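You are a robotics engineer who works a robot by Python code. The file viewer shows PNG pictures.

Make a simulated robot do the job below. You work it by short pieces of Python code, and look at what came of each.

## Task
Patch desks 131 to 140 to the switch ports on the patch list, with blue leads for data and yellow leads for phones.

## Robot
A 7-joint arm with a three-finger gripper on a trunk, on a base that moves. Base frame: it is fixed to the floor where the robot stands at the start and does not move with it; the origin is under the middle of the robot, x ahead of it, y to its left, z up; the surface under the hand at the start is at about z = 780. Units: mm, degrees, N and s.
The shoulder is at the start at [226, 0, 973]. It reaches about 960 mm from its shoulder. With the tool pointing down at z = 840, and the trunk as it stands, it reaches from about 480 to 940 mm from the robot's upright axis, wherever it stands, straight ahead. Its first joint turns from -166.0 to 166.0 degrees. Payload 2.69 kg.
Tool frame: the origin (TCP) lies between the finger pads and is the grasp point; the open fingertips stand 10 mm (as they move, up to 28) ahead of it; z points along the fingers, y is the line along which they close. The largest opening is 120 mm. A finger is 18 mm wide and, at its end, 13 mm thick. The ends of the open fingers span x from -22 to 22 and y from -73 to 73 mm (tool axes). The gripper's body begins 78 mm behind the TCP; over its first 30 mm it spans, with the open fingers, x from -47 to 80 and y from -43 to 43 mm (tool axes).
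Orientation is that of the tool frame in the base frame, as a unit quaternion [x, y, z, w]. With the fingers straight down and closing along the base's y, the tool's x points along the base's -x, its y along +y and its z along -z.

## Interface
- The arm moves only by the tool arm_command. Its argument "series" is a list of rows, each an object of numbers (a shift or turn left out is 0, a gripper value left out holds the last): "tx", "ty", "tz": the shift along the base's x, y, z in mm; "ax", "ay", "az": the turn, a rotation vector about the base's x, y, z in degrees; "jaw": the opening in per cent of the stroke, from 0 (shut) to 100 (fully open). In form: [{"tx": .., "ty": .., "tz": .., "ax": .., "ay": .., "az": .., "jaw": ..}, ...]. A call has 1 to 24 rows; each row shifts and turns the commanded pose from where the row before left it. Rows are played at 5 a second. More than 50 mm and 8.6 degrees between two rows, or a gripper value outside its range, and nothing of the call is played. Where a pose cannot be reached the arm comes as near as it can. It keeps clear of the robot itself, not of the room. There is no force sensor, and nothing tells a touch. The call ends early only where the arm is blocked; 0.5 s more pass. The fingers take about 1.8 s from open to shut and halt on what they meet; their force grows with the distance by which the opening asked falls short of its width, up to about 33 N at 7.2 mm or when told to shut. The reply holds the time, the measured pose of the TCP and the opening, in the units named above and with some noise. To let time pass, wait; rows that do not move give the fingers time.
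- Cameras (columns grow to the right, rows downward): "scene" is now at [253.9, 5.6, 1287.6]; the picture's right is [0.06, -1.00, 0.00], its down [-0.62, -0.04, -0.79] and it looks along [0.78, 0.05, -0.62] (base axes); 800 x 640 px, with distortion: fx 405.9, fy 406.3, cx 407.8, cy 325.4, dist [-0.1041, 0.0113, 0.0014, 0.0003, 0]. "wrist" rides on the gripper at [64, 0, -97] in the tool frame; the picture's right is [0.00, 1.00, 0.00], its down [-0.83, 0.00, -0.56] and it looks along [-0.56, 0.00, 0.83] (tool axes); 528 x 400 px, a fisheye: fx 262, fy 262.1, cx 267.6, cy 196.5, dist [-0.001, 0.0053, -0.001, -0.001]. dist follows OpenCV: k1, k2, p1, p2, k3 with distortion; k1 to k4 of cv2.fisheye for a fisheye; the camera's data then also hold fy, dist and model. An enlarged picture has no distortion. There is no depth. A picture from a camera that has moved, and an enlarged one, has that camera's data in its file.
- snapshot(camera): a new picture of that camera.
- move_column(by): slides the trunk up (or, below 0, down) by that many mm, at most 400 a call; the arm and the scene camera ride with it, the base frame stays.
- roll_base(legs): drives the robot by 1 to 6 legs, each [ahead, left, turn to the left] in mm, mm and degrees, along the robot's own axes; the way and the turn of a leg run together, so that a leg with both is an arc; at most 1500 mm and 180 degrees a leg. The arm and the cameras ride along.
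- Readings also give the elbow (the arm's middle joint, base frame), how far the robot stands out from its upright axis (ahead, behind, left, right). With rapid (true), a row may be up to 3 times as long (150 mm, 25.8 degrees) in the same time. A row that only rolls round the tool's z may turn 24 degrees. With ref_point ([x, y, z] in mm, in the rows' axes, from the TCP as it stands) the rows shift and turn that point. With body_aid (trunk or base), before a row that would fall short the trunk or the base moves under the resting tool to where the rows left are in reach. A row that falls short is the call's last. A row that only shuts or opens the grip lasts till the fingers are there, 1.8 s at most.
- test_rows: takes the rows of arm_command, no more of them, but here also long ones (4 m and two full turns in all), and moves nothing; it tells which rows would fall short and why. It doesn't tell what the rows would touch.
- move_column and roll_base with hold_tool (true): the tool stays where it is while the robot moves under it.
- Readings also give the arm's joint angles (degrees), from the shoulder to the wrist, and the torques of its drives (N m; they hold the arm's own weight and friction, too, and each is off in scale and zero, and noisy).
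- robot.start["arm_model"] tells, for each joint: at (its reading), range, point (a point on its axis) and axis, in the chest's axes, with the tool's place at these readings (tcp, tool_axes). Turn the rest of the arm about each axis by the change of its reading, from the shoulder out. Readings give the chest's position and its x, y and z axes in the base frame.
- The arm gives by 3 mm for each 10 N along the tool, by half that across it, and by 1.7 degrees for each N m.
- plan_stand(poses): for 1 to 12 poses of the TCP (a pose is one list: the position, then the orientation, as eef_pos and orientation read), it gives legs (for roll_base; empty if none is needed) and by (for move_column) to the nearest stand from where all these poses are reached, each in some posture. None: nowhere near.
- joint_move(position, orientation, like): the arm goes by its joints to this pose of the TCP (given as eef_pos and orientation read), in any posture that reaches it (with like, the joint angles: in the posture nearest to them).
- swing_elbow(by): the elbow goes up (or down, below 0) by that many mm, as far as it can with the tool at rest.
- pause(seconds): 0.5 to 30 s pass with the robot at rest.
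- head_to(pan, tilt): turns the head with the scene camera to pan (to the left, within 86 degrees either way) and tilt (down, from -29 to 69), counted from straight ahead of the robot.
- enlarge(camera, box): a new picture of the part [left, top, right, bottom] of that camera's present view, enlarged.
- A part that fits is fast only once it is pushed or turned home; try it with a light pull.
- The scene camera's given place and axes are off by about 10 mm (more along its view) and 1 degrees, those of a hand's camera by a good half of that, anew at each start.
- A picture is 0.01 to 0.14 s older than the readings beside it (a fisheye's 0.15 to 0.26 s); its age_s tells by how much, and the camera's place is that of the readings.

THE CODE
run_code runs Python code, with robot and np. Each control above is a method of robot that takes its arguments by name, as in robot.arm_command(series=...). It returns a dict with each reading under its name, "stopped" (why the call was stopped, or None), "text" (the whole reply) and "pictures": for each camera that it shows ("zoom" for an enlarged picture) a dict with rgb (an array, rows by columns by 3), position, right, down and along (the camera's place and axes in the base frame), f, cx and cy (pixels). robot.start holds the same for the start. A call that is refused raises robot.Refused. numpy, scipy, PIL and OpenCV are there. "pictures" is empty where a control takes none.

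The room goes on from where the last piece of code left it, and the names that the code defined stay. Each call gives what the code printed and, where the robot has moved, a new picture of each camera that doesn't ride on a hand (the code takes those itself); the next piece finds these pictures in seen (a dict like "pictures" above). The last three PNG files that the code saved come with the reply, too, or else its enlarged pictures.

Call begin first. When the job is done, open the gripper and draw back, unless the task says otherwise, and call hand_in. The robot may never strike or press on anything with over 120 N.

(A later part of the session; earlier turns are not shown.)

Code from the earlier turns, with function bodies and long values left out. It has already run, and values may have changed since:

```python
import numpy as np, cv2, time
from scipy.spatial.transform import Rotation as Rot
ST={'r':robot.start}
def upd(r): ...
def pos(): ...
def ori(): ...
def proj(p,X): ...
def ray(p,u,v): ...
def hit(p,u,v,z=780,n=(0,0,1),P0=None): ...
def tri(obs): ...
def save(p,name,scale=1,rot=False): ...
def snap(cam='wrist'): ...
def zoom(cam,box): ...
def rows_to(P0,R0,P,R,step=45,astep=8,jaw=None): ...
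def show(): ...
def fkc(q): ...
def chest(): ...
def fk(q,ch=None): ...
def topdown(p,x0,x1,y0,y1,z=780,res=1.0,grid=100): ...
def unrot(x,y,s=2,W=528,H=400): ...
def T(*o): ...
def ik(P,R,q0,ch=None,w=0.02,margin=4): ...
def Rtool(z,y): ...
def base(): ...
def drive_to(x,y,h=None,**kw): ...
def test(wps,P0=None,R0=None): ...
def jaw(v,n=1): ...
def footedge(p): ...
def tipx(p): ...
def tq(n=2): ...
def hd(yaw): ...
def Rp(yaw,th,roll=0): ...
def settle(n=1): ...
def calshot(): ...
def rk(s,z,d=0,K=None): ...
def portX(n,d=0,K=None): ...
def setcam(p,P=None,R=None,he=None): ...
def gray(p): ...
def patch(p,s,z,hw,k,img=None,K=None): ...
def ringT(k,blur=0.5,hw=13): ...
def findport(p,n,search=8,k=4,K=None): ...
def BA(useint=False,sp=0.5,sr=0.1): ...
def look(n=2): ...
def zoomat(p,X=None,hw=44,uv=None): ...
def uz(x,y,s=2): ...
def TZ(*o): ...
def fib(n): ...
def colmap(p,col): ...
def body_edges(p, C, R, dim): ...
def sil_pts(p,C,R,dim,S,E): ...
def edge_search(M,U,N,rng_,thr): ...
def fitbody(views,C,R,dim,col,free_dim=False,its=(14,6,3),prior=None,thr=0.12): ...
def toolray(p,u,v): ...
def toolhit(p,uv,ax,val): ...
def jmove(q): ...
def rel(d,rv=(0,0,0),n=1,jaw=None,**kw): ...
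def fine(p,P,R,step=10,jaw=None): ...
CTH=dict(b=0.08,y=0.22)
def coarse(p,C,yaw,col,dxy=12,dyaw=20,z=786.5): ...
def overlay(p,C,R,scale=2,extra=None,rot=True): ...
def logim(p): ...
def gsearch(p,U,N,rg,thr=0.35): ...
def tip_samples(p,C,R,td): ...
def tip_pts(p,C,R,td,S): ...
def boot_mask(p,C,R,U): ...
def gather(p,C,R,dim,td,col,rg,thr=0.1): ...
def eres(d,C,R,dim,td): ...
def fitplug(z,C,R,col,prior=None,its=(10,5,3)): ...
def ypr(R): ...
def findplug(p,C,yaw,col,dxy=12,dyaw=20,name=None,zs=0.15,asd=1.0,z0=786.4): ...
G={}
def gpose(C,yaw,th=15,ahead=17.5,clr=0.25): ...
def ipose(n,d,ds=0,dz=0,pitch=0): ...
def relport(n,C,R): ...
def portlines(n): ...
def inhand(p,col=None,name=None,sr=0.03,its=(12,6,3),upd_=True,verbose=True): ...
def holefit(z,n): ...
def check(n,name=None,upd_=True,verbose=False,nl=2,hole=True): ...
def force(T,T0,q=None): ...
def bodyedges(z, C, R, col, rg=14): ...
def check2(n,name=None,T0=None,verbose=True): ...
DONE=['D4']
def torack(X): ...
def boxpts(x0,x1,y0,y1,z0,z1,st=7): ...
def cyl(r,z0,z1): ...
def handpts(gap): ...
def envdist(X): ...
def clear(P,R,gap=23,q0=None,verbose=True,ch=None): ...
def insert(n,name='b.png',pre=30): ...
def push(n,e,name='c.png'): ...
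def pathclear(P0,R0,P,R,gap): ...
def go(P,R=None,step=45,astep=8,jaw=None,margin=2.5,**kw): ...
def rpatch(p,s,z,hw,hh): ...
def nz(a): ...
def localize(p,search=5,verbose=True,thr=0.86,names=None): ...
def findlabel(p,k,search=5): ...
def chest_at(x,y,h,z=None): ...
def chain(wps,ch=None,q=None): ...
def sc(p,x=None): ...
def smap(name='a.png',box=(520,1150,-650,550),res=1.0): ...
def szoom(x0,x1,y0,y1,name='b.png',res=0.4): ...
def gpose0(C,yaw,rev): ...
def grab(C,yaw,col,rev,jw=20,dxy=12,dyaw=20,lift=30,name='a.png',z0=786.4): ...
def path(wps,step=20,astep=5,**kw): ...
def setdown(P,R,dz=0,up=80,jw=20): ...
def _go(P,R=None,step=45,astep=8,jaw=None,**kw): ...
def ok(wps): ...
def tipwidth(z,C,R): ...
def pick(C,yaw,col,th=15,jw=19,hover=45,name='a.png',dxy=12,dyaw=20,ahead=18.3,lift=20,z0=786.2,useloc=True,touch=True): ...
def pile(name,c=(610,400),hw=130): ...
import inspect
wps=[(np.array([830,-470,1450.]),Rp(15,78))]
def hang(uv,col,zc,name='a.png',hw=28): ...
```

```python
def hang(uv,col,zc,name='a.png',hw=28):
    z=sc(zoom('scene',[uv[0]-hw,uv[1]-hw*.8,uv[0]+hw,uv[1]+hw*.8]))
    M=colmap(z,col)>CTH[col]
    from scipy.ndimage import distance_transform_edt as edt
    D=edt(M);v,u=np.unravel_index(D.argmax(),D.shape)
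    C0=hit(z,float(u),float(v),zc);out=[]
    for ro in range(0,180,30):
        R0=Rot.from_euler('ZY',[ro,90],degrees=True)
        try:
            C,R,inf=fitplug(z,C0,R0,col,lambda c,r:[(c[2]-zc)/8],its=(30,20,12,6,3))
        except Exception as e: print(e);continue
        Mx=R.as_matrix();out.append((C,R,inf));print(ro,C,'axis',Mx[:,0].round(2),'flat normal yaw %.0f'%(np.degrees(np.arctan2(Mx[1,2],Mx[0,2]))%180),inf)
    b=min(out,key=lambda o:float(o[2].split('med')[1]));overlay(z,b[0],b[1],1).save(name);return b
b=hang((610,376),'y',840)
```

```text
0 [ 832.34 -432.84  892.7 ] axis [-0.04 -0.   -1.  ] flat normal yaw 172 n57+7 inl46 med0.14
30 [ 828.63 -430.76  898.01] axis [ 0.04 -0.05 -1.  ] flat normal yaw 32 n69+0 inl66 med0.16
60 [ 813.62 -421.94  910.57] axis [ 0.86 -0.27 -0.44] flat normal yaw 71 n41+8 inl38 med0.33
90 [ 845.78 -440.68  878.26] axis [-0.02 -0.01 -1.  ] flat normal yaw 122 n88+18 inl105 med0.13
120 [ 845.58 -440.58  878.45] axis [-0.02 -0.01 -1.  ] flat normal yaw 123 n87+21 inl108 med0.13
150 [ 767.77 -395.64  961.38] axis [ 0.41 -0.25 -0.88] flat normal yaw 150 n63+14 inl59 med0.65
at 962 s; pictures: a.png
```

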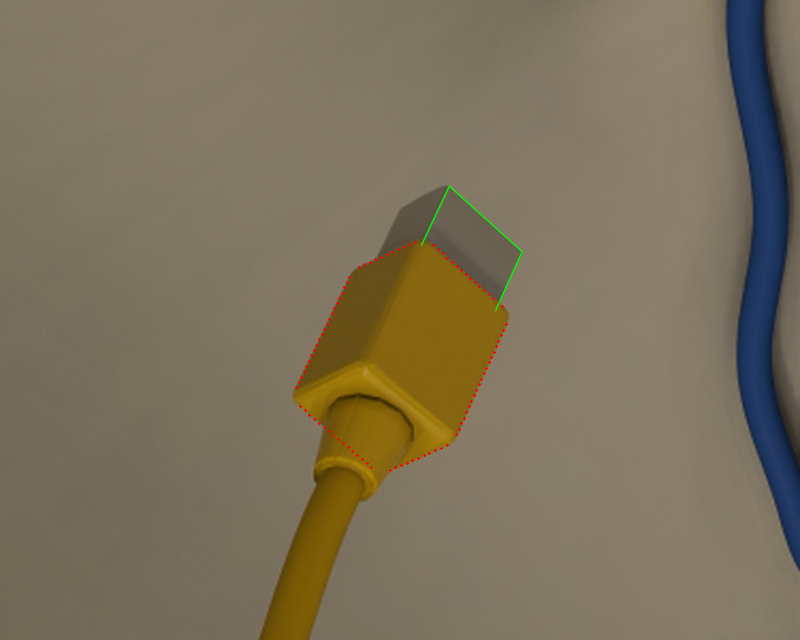

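```python
Pe,Re=ipose('P3',60);print(Pe,ypr(Re))
wps=[(np.array([880,-495,1440.]),Rp(7,78)),(np.array([885,-497,1375.]),Rp(7,78)),(np.array([885,-440,1335.]),Rp(7,75)),(np.array([885,-330,1225.]),Rp(7,62)),(np.array([880,-200,1095.]),Rp(7,45)),(np.array([875,-90,975.]),Rp(7,28)),(np.array([872,-40,900.]),Rp(7,17)),(Pe,Re),ipose('P3',-13)]
chain(wps);print(ok(wps))
```

```text
[865.65 -40.33 854.82] [-172.81   16.07  179.99]
clear hand(rack,back,right) [566. 254.  89.] arm [657. 460.  80.] ik err 0.0 [ 96. 117. -45.  74. 114. -59.  -2.]
clear hand(rack,back,right) [519. 249.  87.] arm [633. 456.  78.] ik err 0.0 [100. 110. -48.  86. 111. -53.   1.]
clear hand(rack,back,right) [451. 242. 143.] arm [580. 446.  89.] ik err 0.0 [104. 111. -50.  98. 107. -49.  12.]
clear hand(rack,back,right) [299. 225. 253.] arm [471. 413. 110.] ik err 0.0 [105. 118. -56. 115. 103. -49.  32.]
clear hand(rack,back,right) [141. 214. 382.] arm [346. 360. 122.] ik err 0.0 [ 87. 123. -65. 124.  95. -59.  54.]
clear hand(rack,back,right) [ 69. 208. 492.] arm [237. 295. 172.] ik err 0.0 [ 60. 123. -83. 120.  96. -66.  67.]
clear hand(rack,back,right) [ 69. 208. 542.] arm [165. 250. 209.] ik err 0.0 [ 45. 117. -94. 113.  98. -70.  69.]
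clear hand(rack,back,right) [ 75. 214. 542.] arm [141. 253. 208.] ik err 0.0 [ 44. 114. -98. 115.  93. -67.  72.]
clear hand(rack,back,right) [  2. 141. 542.] arm [ 84. 180. 232.] ik err 0.0 [  38.  111. -101.  100.   94.  -68.   62.]
every row is in reach
True
at 962 s; pictures: scene
```

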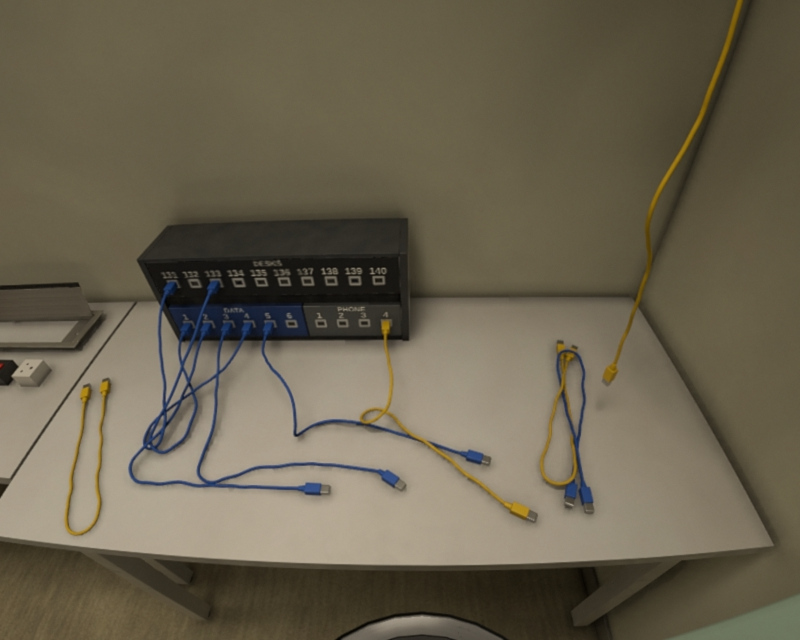

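```python
path(wps[:1],step=15,astep=4);settle(3)
b=hang(proj(sc(snap('scene')),[pos()+[0,-15,-566]])[0],'y',875,hw=36)
```

```text
0 [ 830.67 -463.78  920.11] axis [ 0.17 -0.04 -0.98] flat normal yaw 152 n55+15 inl32 med1.51
30 [ 855.01 -479.91  896.37] axis [ 0.03 -0.   -1.  ] flat normal yaw 31 n59+1 inl51 med0.21
60 [ 843.89 -471.44  875.59] axis [-0.02  0.03 -1.  ] flat normal yaw 80 n0+0 inl0 mednan
90 [ 875.48 -493.25  874.36] axis [-0.03  0.04 -1.  ] flat normal yaw 123 n67+21 inl88 med0.10
120 [ 875.52 -493.27  874.33] axis [-0.03  0.04 -1.  ] flat normal yaw 123 n67+21 inl88 med0.08
150 [ 800.69 -444.26  950.12] axis [ 0.41 -0.26 -0.87] flat normal yaw 145 n53+14 inl55 med0.41
at 966 s; pictures: scene, a.png
```

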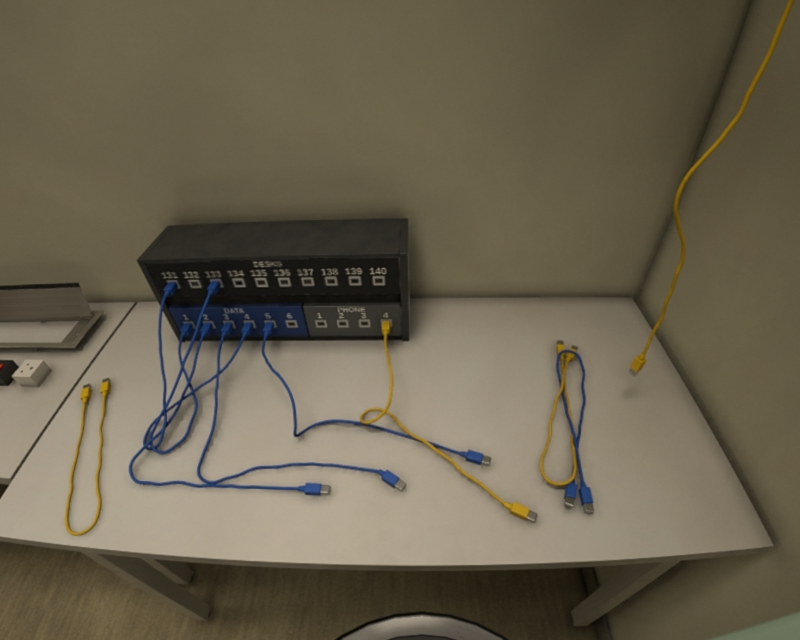

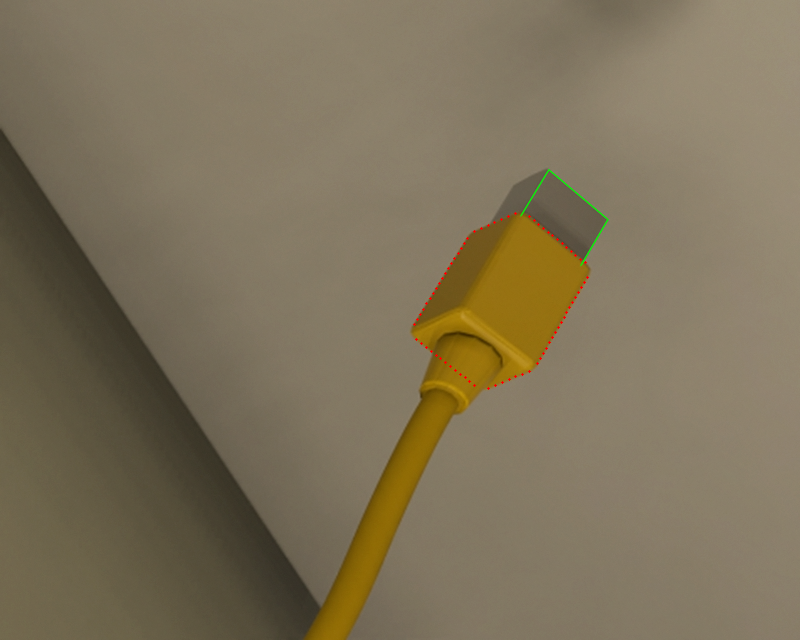

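```python
upd(robot.pause(seconds=3));b=hang((638,365),'y',875,hw=30)
upd(robot.pause(seconds=2));b=hang((638,365),'y',875,hw=30)
```

```text
0 [ 835.29 -472.29  920.58] axis [ 0.11 -0.03 -0.99] flat normal yaw 152 n64+13 inl30 med1.57
30 [ 858.05 -487.71  898.88] axis [ 0.05 -0.04 -1.  ] flat normal yaw 32 n69+0 inl63 med0.14
60 [ 879.72 -502.07  876.58] axis [-0.41  0.28 -0.87] flat normal yaw 85 n65+5 inl57 med0.30
90 [ 880.47 -502.65  875.12] axis [-0.01  0.01 -1.  ] flat normal yaw 123 n80+21 inl101 med0.15
120 [ 880.53 -502.69  875.07] axis [-0.01  0.01 -1.  ] flat normal yaw 123 n80+21 inl101 med0.12
150 [ 806.79 -453.33  949.18] axis [ 0.19 -0.12 -0.97] flat normal yaw 148 n60+14 inl58 med0.27
0 [ 830.92 -469.39  924.91] axis [ 0.13 -0.04 -0.99] flat normal yaw 152 n64+12 inl35 med1.57
30 [ 857.97 -487.65  898.96] axis [ 0.05 -0.04 -1.  ] flat normal yaw 32 n69+0 inl62 med0.13
60 [ 877.38 -500.51  878.99] axis [-0.41  0.29 -0.87] flat normal yaw 84 n65+5 inl57 med0.34
90 [ 880.42 -502.62  875.17] axis [-0.01  0.01 -1.  ] flat normal yaw 123 n81+21 inl102 med0.15
120 [ 880.58 -502.72  875.02] axis [-0.01  0.01 -1.  ] flat normal yaw 123 n80+21 inl101 med0.11
150 [ 806.05 -452.84  950.09] axis [ 0.19 -0.12 -0.98] flat normal yaw 148 n60+13 inl57 med0.22
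at 972 s; pictures: scene, a.png
```

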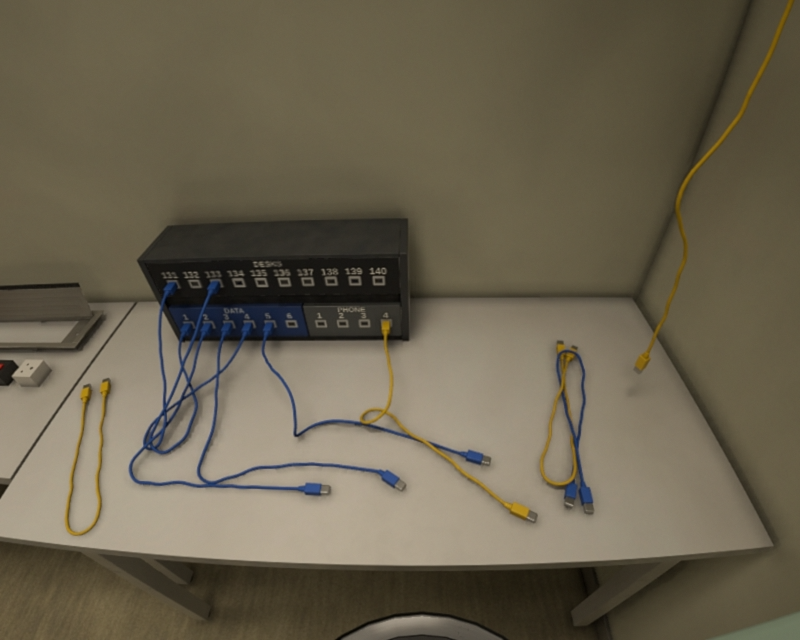

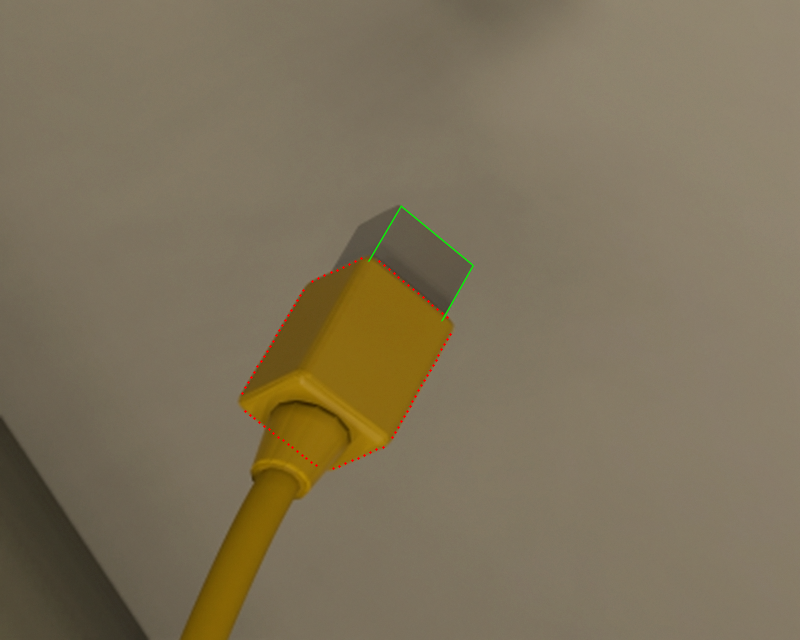

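```python
wps=[(np.array([903,-497,1400.]),Rp(7,78)),(np.array([903,-497,1369.]),Rp(7,78)),(np.array([880,-462,1345.]),Rp(7,77)),(np.array([848,-410,1295.]),Rp(7,72)),(np.array([828,-350,1238.]),Rp(7,65))]
chain(wps);assert ok(wps)
path(wps[:1],step=10);settle(2);path(wps[1:],step=10,astep=4);settle()
pile('a.png',c=(600,400),hw=90)
```

```text
clear hand(rack,back,right) [535. 232.  85.] arm [626. 438.  76.] ik err 0.0 [ 90. 107. -40.  79.  99. -63.   3.]
clear hand(rack,back,right) [513. 232.  85.] arm [621. 438.  67.] ik err 0.0 [ 92. 103. -41.  85.  98. -61.   4.]
clear hand(rack,back,right) [474. 250. 122.] arm [597. 455.  64.] ik err 0.0 [ 96. 101. -41.  96.  96. -60.  12.]
clear hand(rack,back,right) [411. 274. 178.] arm [563. 475.  65.] ik err 0.0 [101. 100. -41. 109.  95. -62.  22.]
clear hand(rack,back,right) [340. 285. 240.] arm [519. 477.  69.] ik err 0.0 [103. 102. -43. 120.  95. -64.  32.]
every row is in reach
at 983 s; pictures: scene, a.png
```

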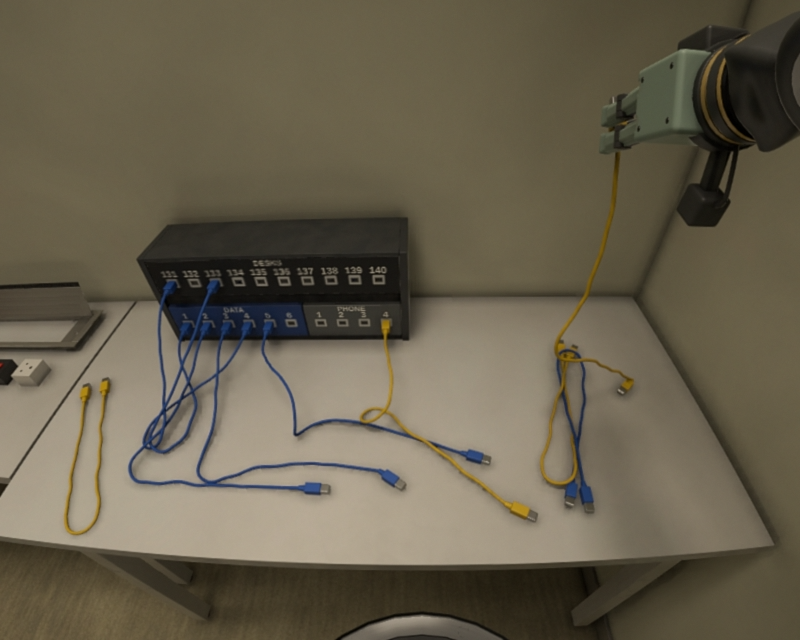

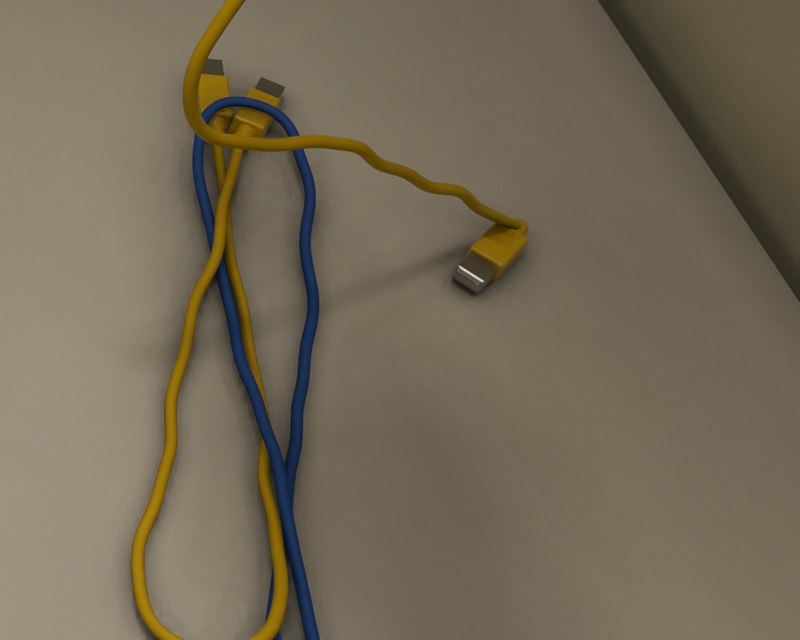

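```python
path([(np.array([860,-430,1310.]),Rp(7,74)),(np.array([895,-490,1380.]),Rp(7,78)),(np.array([903,-500,1420.]),Rp(7,78))],step=12,astep=4)
upd(robot.pause(seconds=3))
uv=proj(sc(snap('scene')),[pos()+[0,-5,-566]])[0];print(uv)
b=hang(uv,'y',pos()[2]-566,hw=34)
```

```text
[634.68 360.39]
0 [ 898.12 -507.08  858.42] axis [ 0.09 -0.06 -0.99] flat normal yaw 171 n67+13 inl61 med0.36
30 [ 890.05 -501.87  866.81] axis [ 0.22 -0.15 -0.96] flat normal yaw 28 n40+2 inl28 med0.28
60 [ 876.08 -492.64  880.92] axis [-0.08  0.06 -0.99] flat normal yaw 82 n58+14 inl56 med0.35
90 [ 908.2  -513.64  849.96] axis [-0.24  0.15 -0.96] flat normal yaw 94 n59+14 inl51 med0.13
120 [ 917.67 -519.86  839.48] axis [-0.21  0.13 -0.97] flat normal yaw 108 n60+12 inl53 med0.18
150 [ 902.92 -510.2   854.05] axis [-0.02  0.01 -1.  ] flat normal yaw 172 n68+21 inl89 med0.08
at 992 s; pictures: scene, a.png
```

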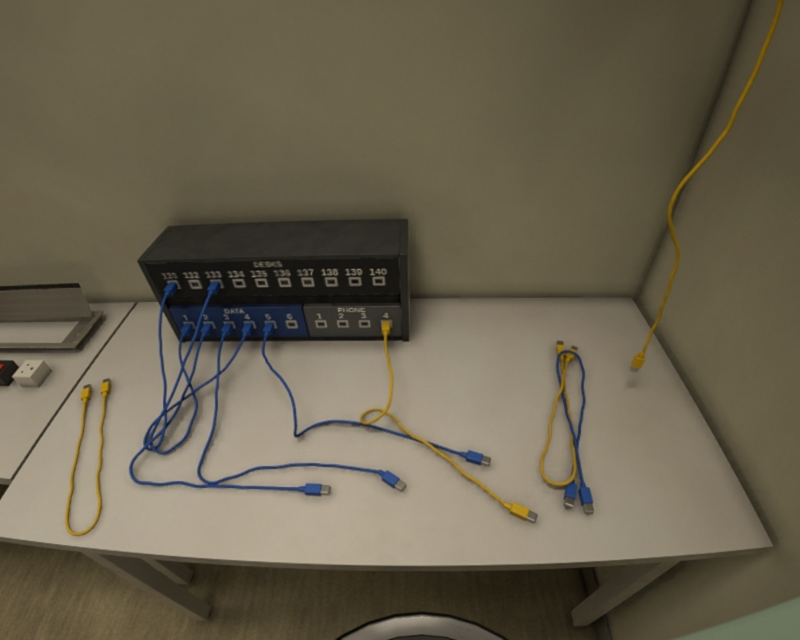

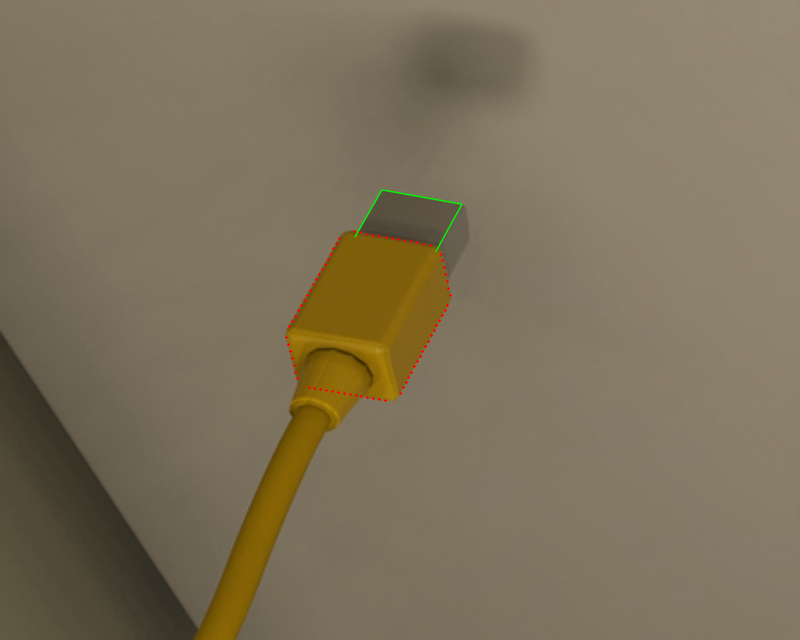

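```python
def W(*a): return [(np.array(w[:3],float),Rp(w[3],w[4])) for w in a]
w0=W((900,-480,1440,7,78),(1020,-275,1440,7,78),(1020,-275,1368,7,78))
w1=W((975,-269,1364,7,78),(945,-264,1350,7,78),(900,-258,1310,7,75),(825,-247,1232,7,65))
w2=W((765,-215,1150,7,52),(778,-100,1050,7,38),(845,-48,950,7,24))+[ipose('P3',60)]
chain(w0+w1+w2);assert ok(w0+w1+w2)
path(w0[:2],step=15);upd(robot.pause(seconds=3))
uv=proj(sc(snap('scene')),[pos()+[0,-5,-566]])[0];b=hang(uv,'y',pos()[2]-566,hw=30)
```

```text
clear hand(rack,back,right) [554. 232. 102.] arm [617. 439.  90.] ik err 0.0 [ 87. 112. -38.  74. 100. -66.   3.]
clear hand(rack,back,right) [433.  88. 290.] arm [512. 294. 157.] ik err 0.0 [ 67. 123. -53.  74.  85. -58.  27.]
clear hand(rack,back,right) [368.  88. 290.] arm [458. 294. 124.] ik err 0.0 [ 72. 117. -55.  88.  79. -54.  35.]
clear hand(rack,back,right) [372. 132. 302.] arm [470. 338. 111.] ik err 0.0 [ 78. 116. -51.  97.  79. -56.  40.]
clear hand(rack,back,right) [365. 161. 311.] arm [471. 367. 102.] ik err 0.0 [ 82. 114. -49. 104.  78. -57.  43.]
clear hand(rack,back,right) [330. 204. 322.] arm [470. 408.  89.] ik err 0.0 [ 88. 112. -46. 114.  80. -60.  47.]
clear hand(rack,back,right) [284. 275. 342.] arm [477. 467.  79.] ik err 0.0 [ 96. 108. -41. 128.  89. -68.  51.]
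clear hand(rack,back,right) [260. 330. 382.] arm [468. 495.  83.] ik err 0.0 [ 98. 109. -40. 138.  99. -74.  57.]
clear hand(rack,back,right) [175. 303. 494.] arm [372. 427. 138.] ik err 0.0 [ 75. 123. -58. 137.  97. -73.  77.]
clear hand(rack,back,right) [ 94. 233. 537.] arm [233. 305. 184.] ik err 0.0 [ 52. 117. -83. 122.  93. -74.  75.]
clear hand(rack,back,right) [ 75. 214. 542.] arm [141. 253. 198.] ik err 0.0 [ 45. 109. -95. 115.  90. -72.  72.]
every row is in reach
0 [1004.91 -304.96  881.25] axis [ 0.18 -0.07 -0.98] flat normal yaw 172 n66+14 inl76 med0.26
30 [ 995.52 -303.21  888.81] axis [ 0.18 -0.08 -0.98] flat normal yaw 173 n66+9 inl68 med0.20
60 [ 934.77 -291.44  934.88] axis [ 0.22 -0.1  -0.97] flat normal yaw 80 n49+0 inl46 med0.31
90 [ 990.41 -302.07  893.54] axis [-0.55  0.04 -0.84] flat normal yaw 88 n66+0 inl61 med0.23
120 [1014.67 -306.78  876.99] axis [ 0.37 -0.12 -0.92] flat normal yaw 171 n45+12 inl46 med0.55
150 [1007.81 -305.34  882.1 ] axis [ 0.39 -0.1  -0.92] flat normal yaw 173 n46+9 inl54 med0.20
at 1000 s; pictures: scene, a.png
```

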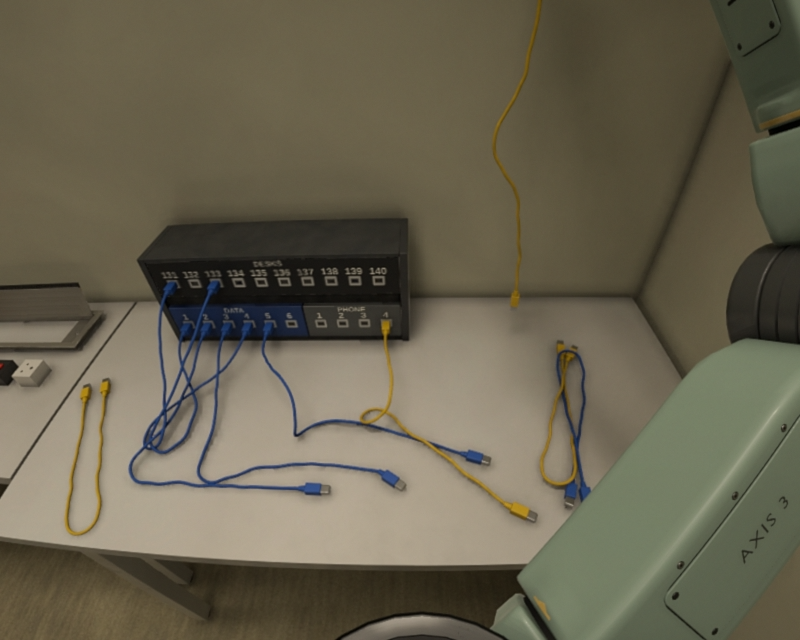

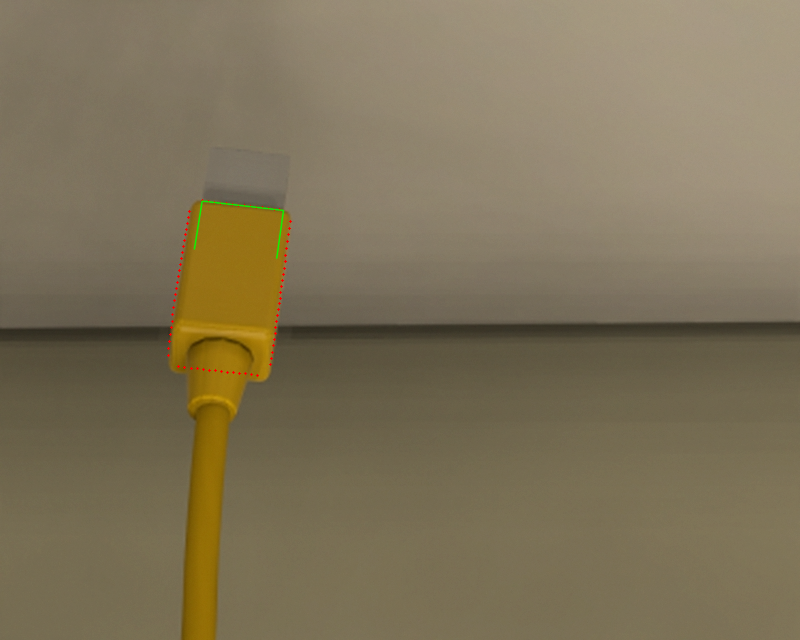

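```python
path(w0[2:],step=8);path(w1,step=8,astep=4);settle()
p=sc(snap('scene'));uv=proj(p,[[960,-280,790]])[0];pile('a.png',c=uv,hw=70)
```

```text
at 1013 s; pictures: scene, a.png
```

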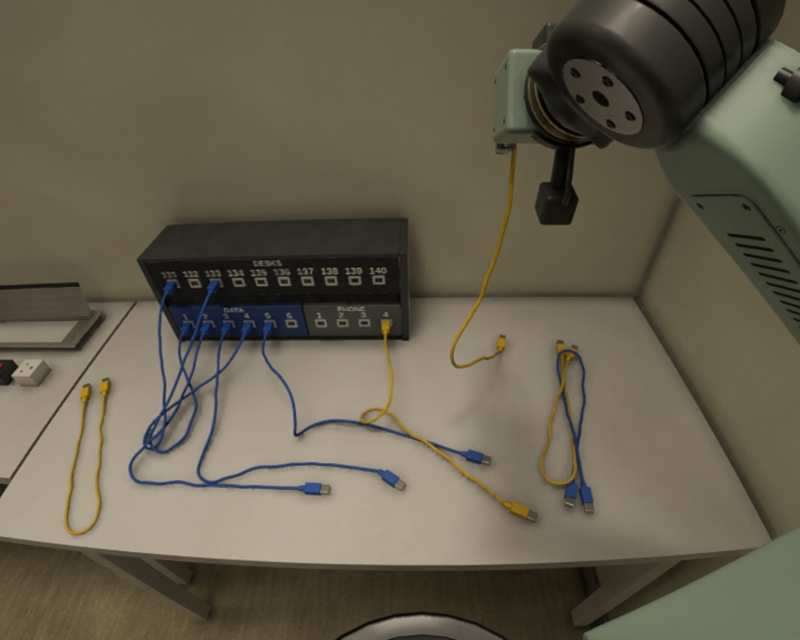

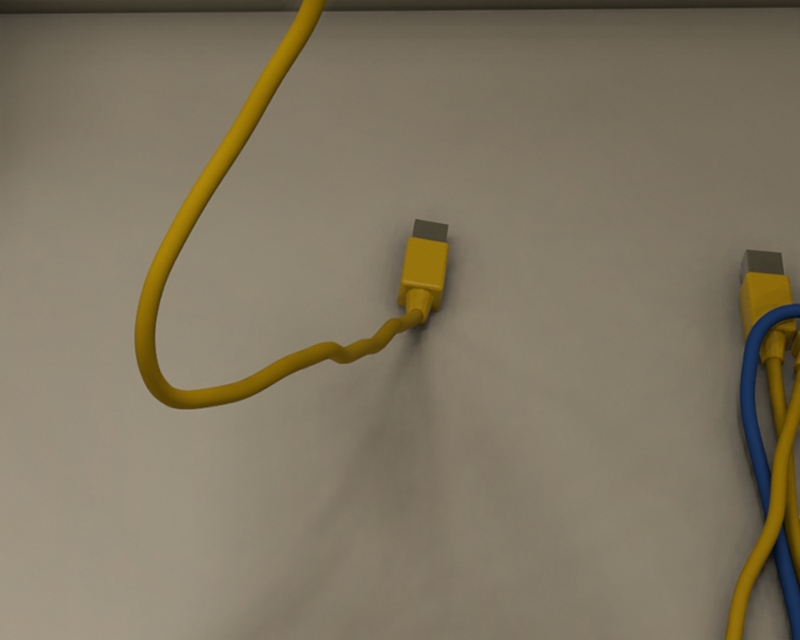

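```python
path(w2,step=12,astep=4);p=localize(look());inhand(p,name='b.png');print(ST['r']['finger_gap'],ypr(Rp(0,15)*G['r']))
```

```text
loc 8 marks [ 1.56  1.36 -0.41 -0.1   0.08 -0.07] rms 0.04
  in hand: moved [-0.01 -0.05 -0.01] [-0.76 -0.24  0.02] tool [-11.35   1.04  29.43] n84+21 tipmed0.10 med0.48
15.0 [-0.83  0.83 -0.01]
at 1024 s; pictures: scene, b.png
```

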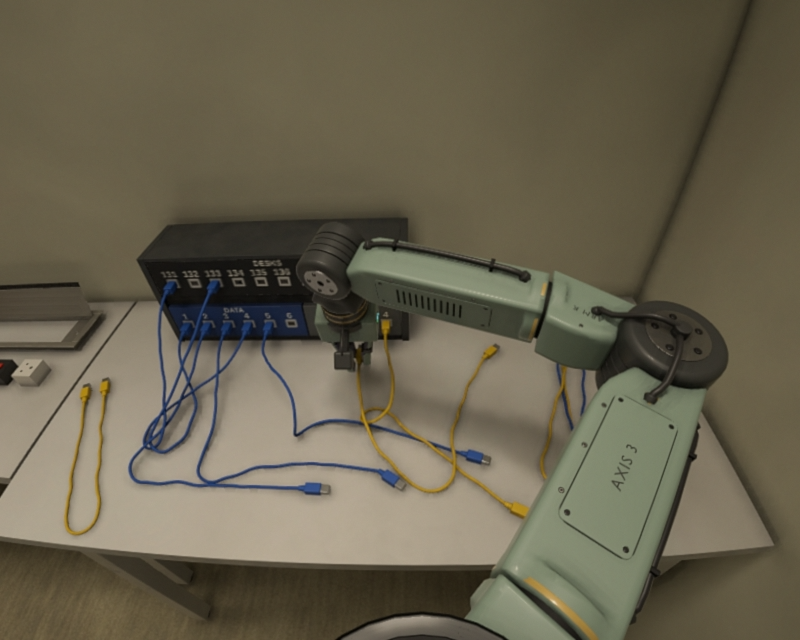

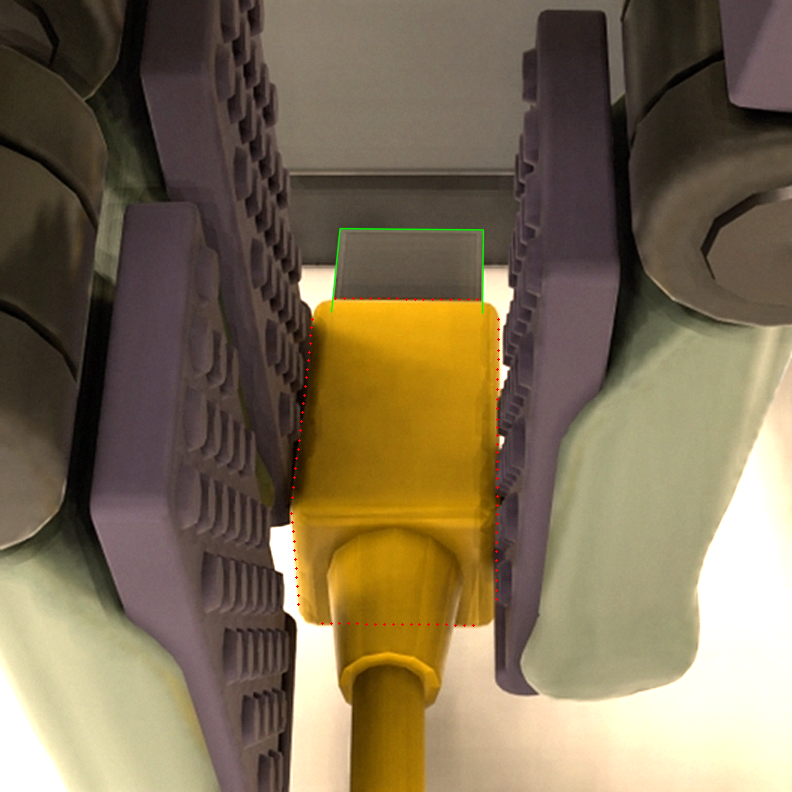

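```python
go(*ipose('P3',45));print(insert('P3'));print(DONE);save(snap(),'c.png',2,rot=True)
```

```text
in hand: moved [-0.08 -0.04 -0.1 ] [ 0.09 -0.39 -0.  ] tool [-11.25   1.    29.5 ] n82+17 tipmed0.33 med0.81
P3 d,s,z [28.56  1.6  -0.09] ypr [ 0.37 -0.26  0.01] tool [-11.25   1.    29.5 ] np 5 hole [nan nan nan] T [ 1.54 26.01  8.53 -0.51 -0.59  0.23]
P3 d,s,z [ 4.98 -0.18  3.49] ypr [-0.19 -0.89  0.01] tool [-11.12   1.03  29.58] np 7 hole [ 0.33 -0.49  0.17] T [ 1.34 26.79  8.29 -0.48 -0.57  0.24]
P3 d,s,z [ 2.11 -0.32 -2.74] ypr [-0.1   0.16  0.02] tool [-11.12   0.96  29.59] np 6 hole [ 0.37 -0.5   0.24] T [ 1.48 27.66  8.61 -0.32 -0.53  0.23]
P3 d,s,z [ 1.07  0.64 -0.84] ypr [-0.12  0.16  0.02] tool [-11.12   0.96  29.6 ] np 6 hole [ 0.37 -0.51  0.24] T [ 1.44 27.44  8.46 -0.21 -0.51  0.25]
P3 d,s,z [ 1.09 -0.35  0.11] ypr [-0.1   0.12  0.01] tool [-11.12   0.97  29.6 ] np 6 hole [ 0.37 -0.54  0.23] T [ 1.56 27.57  8.58 -0.49 -0.51  0.23]
P3 d,s,z [ 1.09 -0.36  0.12] ypr [-0.1   0.08  0.01] tool [-11.12   0.97  29.61] np 6 hole [ 0.37 -0.54  0.23] T [ 1.3  27.71  8.53 -0.47 -0.51  0.26]
P3 d,s,z [ 2.12 -0.37 -0.93] ypr [-0.1   0.13  0.04] tool [-11.13   0.97  29.61] np 6 hole [ 0.37 -0.51  0.21] T [ 1.46 27.59  8.57 -0.36 -0.54  0.23]
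P3 d,s,z [ 1.11 -0.38  1.02] ypr [-0.1   0.12  0.01] tool [-11.13   0.97  29.62] np 6 hole [ 0.36 -0.51  0.21] T [ 1.53 27.59  8.65 -0.44 -0.56  0.24]
P3 d,s,z [0.25 1.01 1.06] ypr [-0.11  0.16  0.  ] slip [-0.05  0.41] np 6 F [-0.14  0.06 -0.22]
P3 d,s,z [-2.06  0.83  0.77] ypr [-0.1   0.14  0.  ] slip [-0.03  0.47] np 6 F [1.1  0.36 0.53]
P3 d,s,z [-3.48  0.58  0.73] ypr [-0.13  0.32 -0.03] slip [-0.06  0.47] np 6 F [ 3.26  1.23 -0.43]
P3 d,s,z [-6.12  0.67  0.71] ypr [-0.05  0.34 -0.04] slip [-0.05  0.49] np 5 F [ 3.32  1.27 -0.1 ]
P3 d,s,z [-7.91  0.74  0.59] ypr [-0.    0.66 -0.03] slip [-0.05  0.48] np 6 F [8.21 1.78 0.18]
P3 d,s,z [-9.79  0.7   0.61] ypr [-0.09  0.83 -0.05] slip [-0.13  0.48] np 6 F [10.92  2.33 -0.16]
P3 d,s,z [-12.77   0.63   0.63] ypr [-0.04  0.89 -0.08] slip [-0.12  0.47] np 6 F [12.09  2.41 -0.16]
P3 d,s,z [-13.21   0.67   0.61] ypr [ 0.02  1.05 -0.08] slip [0.19 0.47] np 6 F [14.97  2.64 -0.22]
P3 d,s,z [-13.26   0.67   0.64] ypr [-0.01  1.3  -0.15] slip [0.22 0.46] np 6 F [18.27  3.78 -0.19]
P3 d,s,z [-13.31   0.69   0.69] ypr [-0.05 -0.13  0.08] slip [0.27 0.45] np 6 F [-5.51 -0.89  0.88]
SEATED P3 depth 13.26 pull 5.5 N
True
['D4', 'D1', 'D2', '131', 'D3', '133', 'D5', 'P4', 'P3']
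at 1057 s; pictures: scene, b.png, c.png
```

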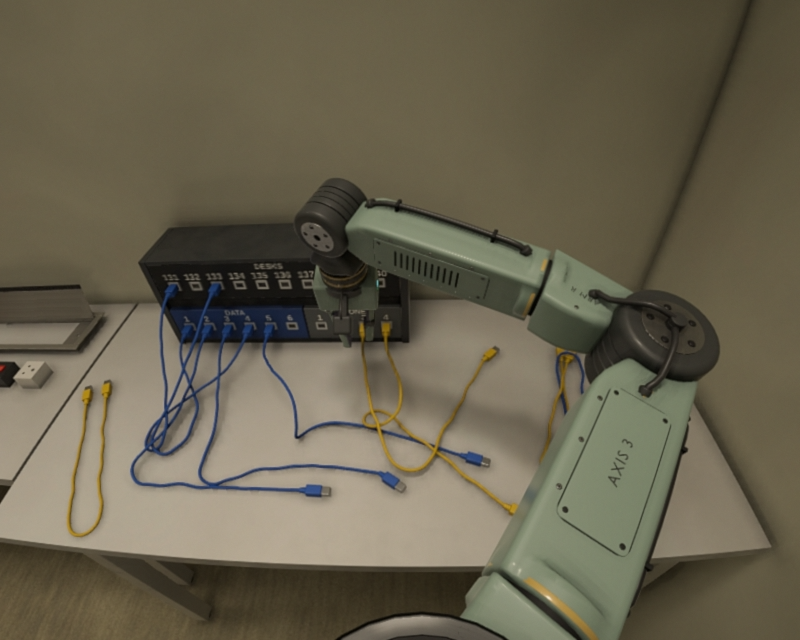

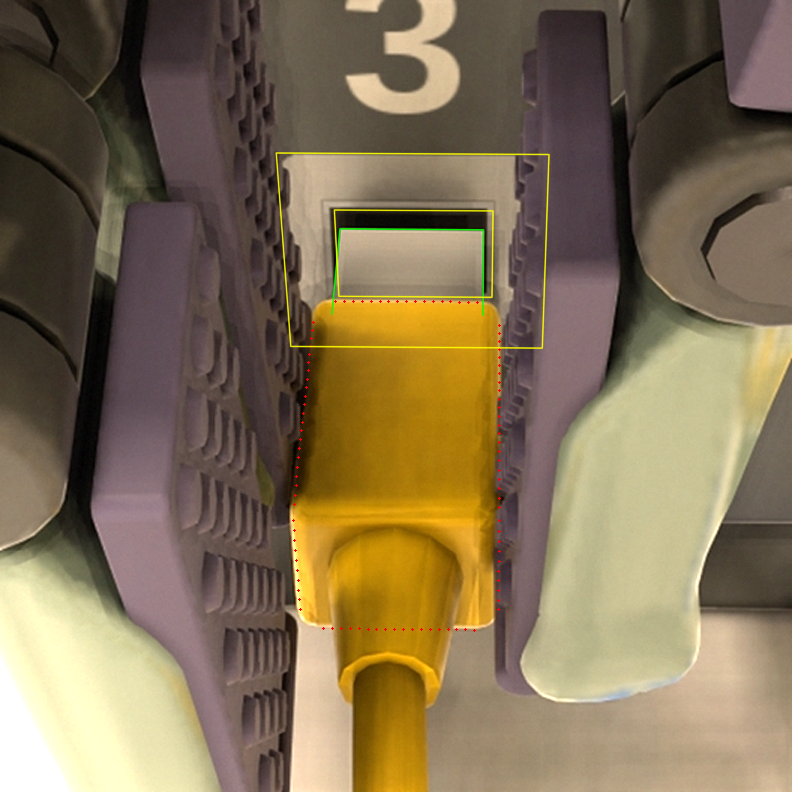

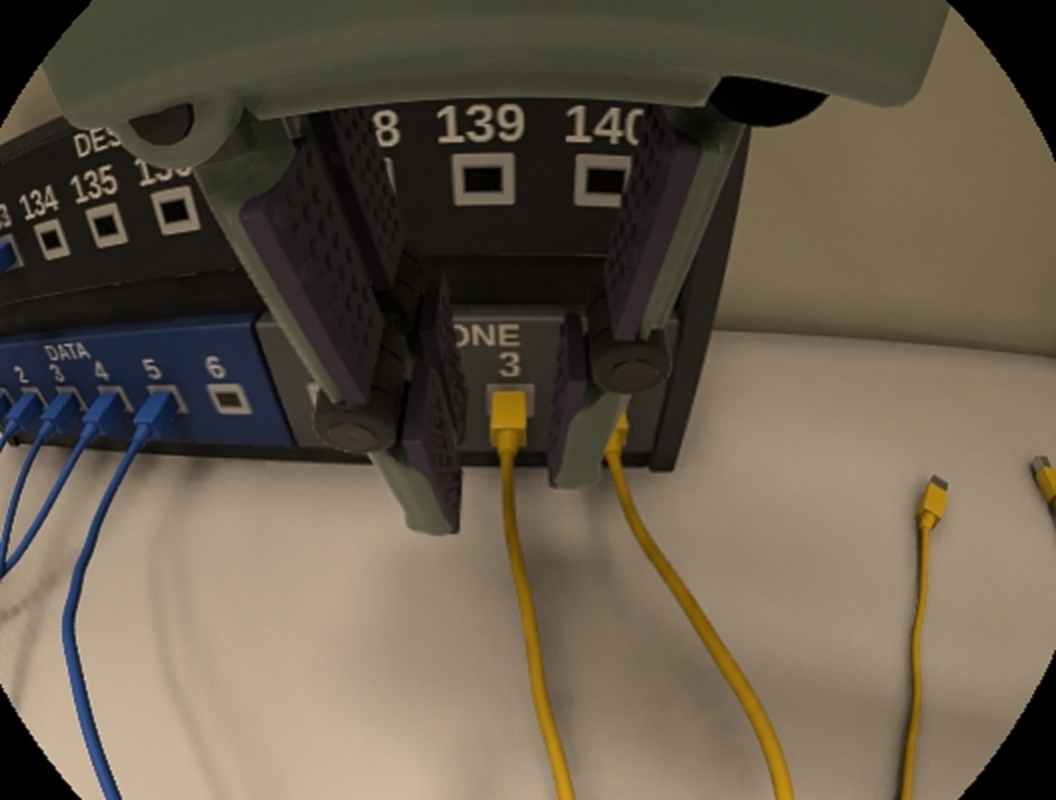

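```python
S=sc(snap('scene'));z=sc(zoom('scene',[465,333,515,373]))
C=hit(S,489.,354.,786);print(C)
C,R,inf=fitplug(z,*( (lambda b:(b[1],Rot.from_euler('z',b[2],degrees=True)))(coarse(z,C,-30,'y',12,30))),'y',lambda c,r:[(c[2]-786.3)/1]);print(C,ypr(R),inf)
overlay(z,C,R,1).save('a.png')
yaw=ypr(R)[0];Pg,Rg=gpose(C,yaw,15,18.3)
wps=[(pos()+[-20,0,40],ori()),(Pg+[-20,0,110],Rg),(Pg+[0,0,45],Rg),(Pg,Rg)];chain(wps);print(ok(wps))
```

```text
[ 962.35 -267.95  786.  ]
[ 958.96 -269.4   787.78] [-37.86  -0.1   -1.01] n66+21 inl86 med0.25
clear hand(rack,back,right) [ 79. 218. 543.] arm [200. 251. 194.] ik err 0.0 [ 43.  98. -75. 111.  89. -95.  68.]
clear hand(rack,back,right) [109. 174. 328.] arm [172. 200. 116.] ik err 0.0 [ 61.  97. -79. 103.  84. -98.  86.]
clear hand(rack,back,right) [ 97. 155. 326.] arm [119. 181. 119.] ik err 0.0 [ 60.  92. -85. 101.  78. -93.  85.]
clear hand(rack,back,right) [ 95. 155. 326.] arm [ 96. 181. 118.] ik err 0.0 [ 60.  89. -89. 101.  74. -90.  86.]
every row is in reach
True
at 1057 s; pictures: scene, a.png
```

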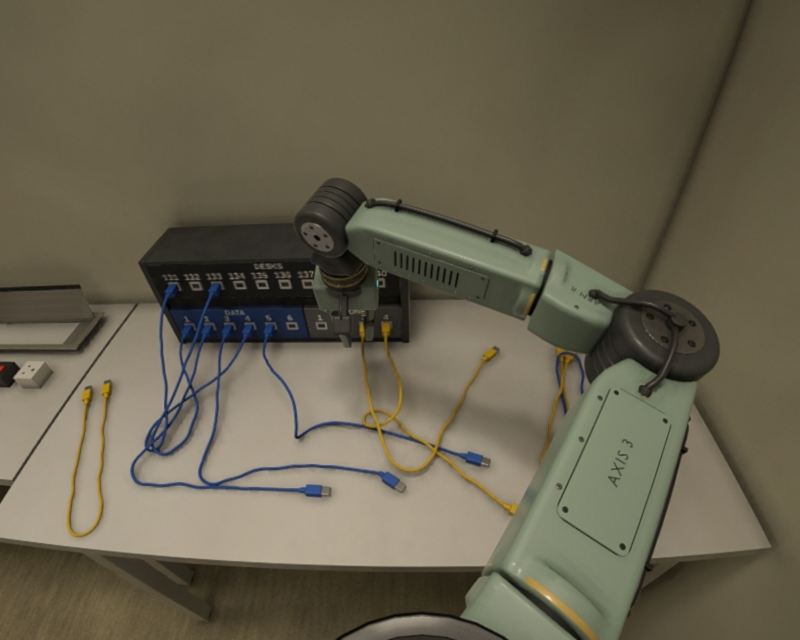

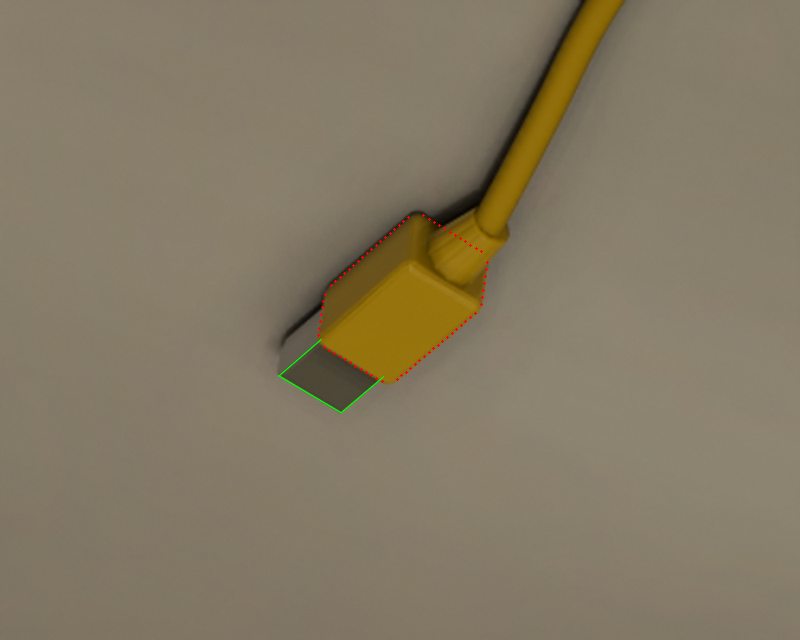

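```python
path(wps[:2],step=35,astep=8);pick(C,yaw,'y')
```

```text
plug [ 962.18 -268.57  786.1 ] ypr [-37.65  -0.02  -0.28] score 2.00 n57+13 inl70 med0.23
plug [ 961.14 -269.4   785.87] ypr [-37.69  -0.67  -0.59] score 2.00 n73+17 inl87 med0.28
plug [ 959.91 -268.96  786.1 ] ypr [-37.73   0.19  -1.38] score 2.00 n71+20 inl76 med0.62
at grip: err fwd,lat,z [ 0.69 -0.77 -0.3 ] read z 812.1 F [-0.18  0.76 -3.4 ] touched True
gap 14.9
  in hand: moved [ 0.46 -0.02  0.47] [-0.17 -0.49 -0.02] tool [-10.83   0.98  29.26] n86+21 tipmed0.18 med0.52
   plug ypr in tool [-0.17 -0.4  -0.02]
at 1070 s; pictures: scene, a.png
```

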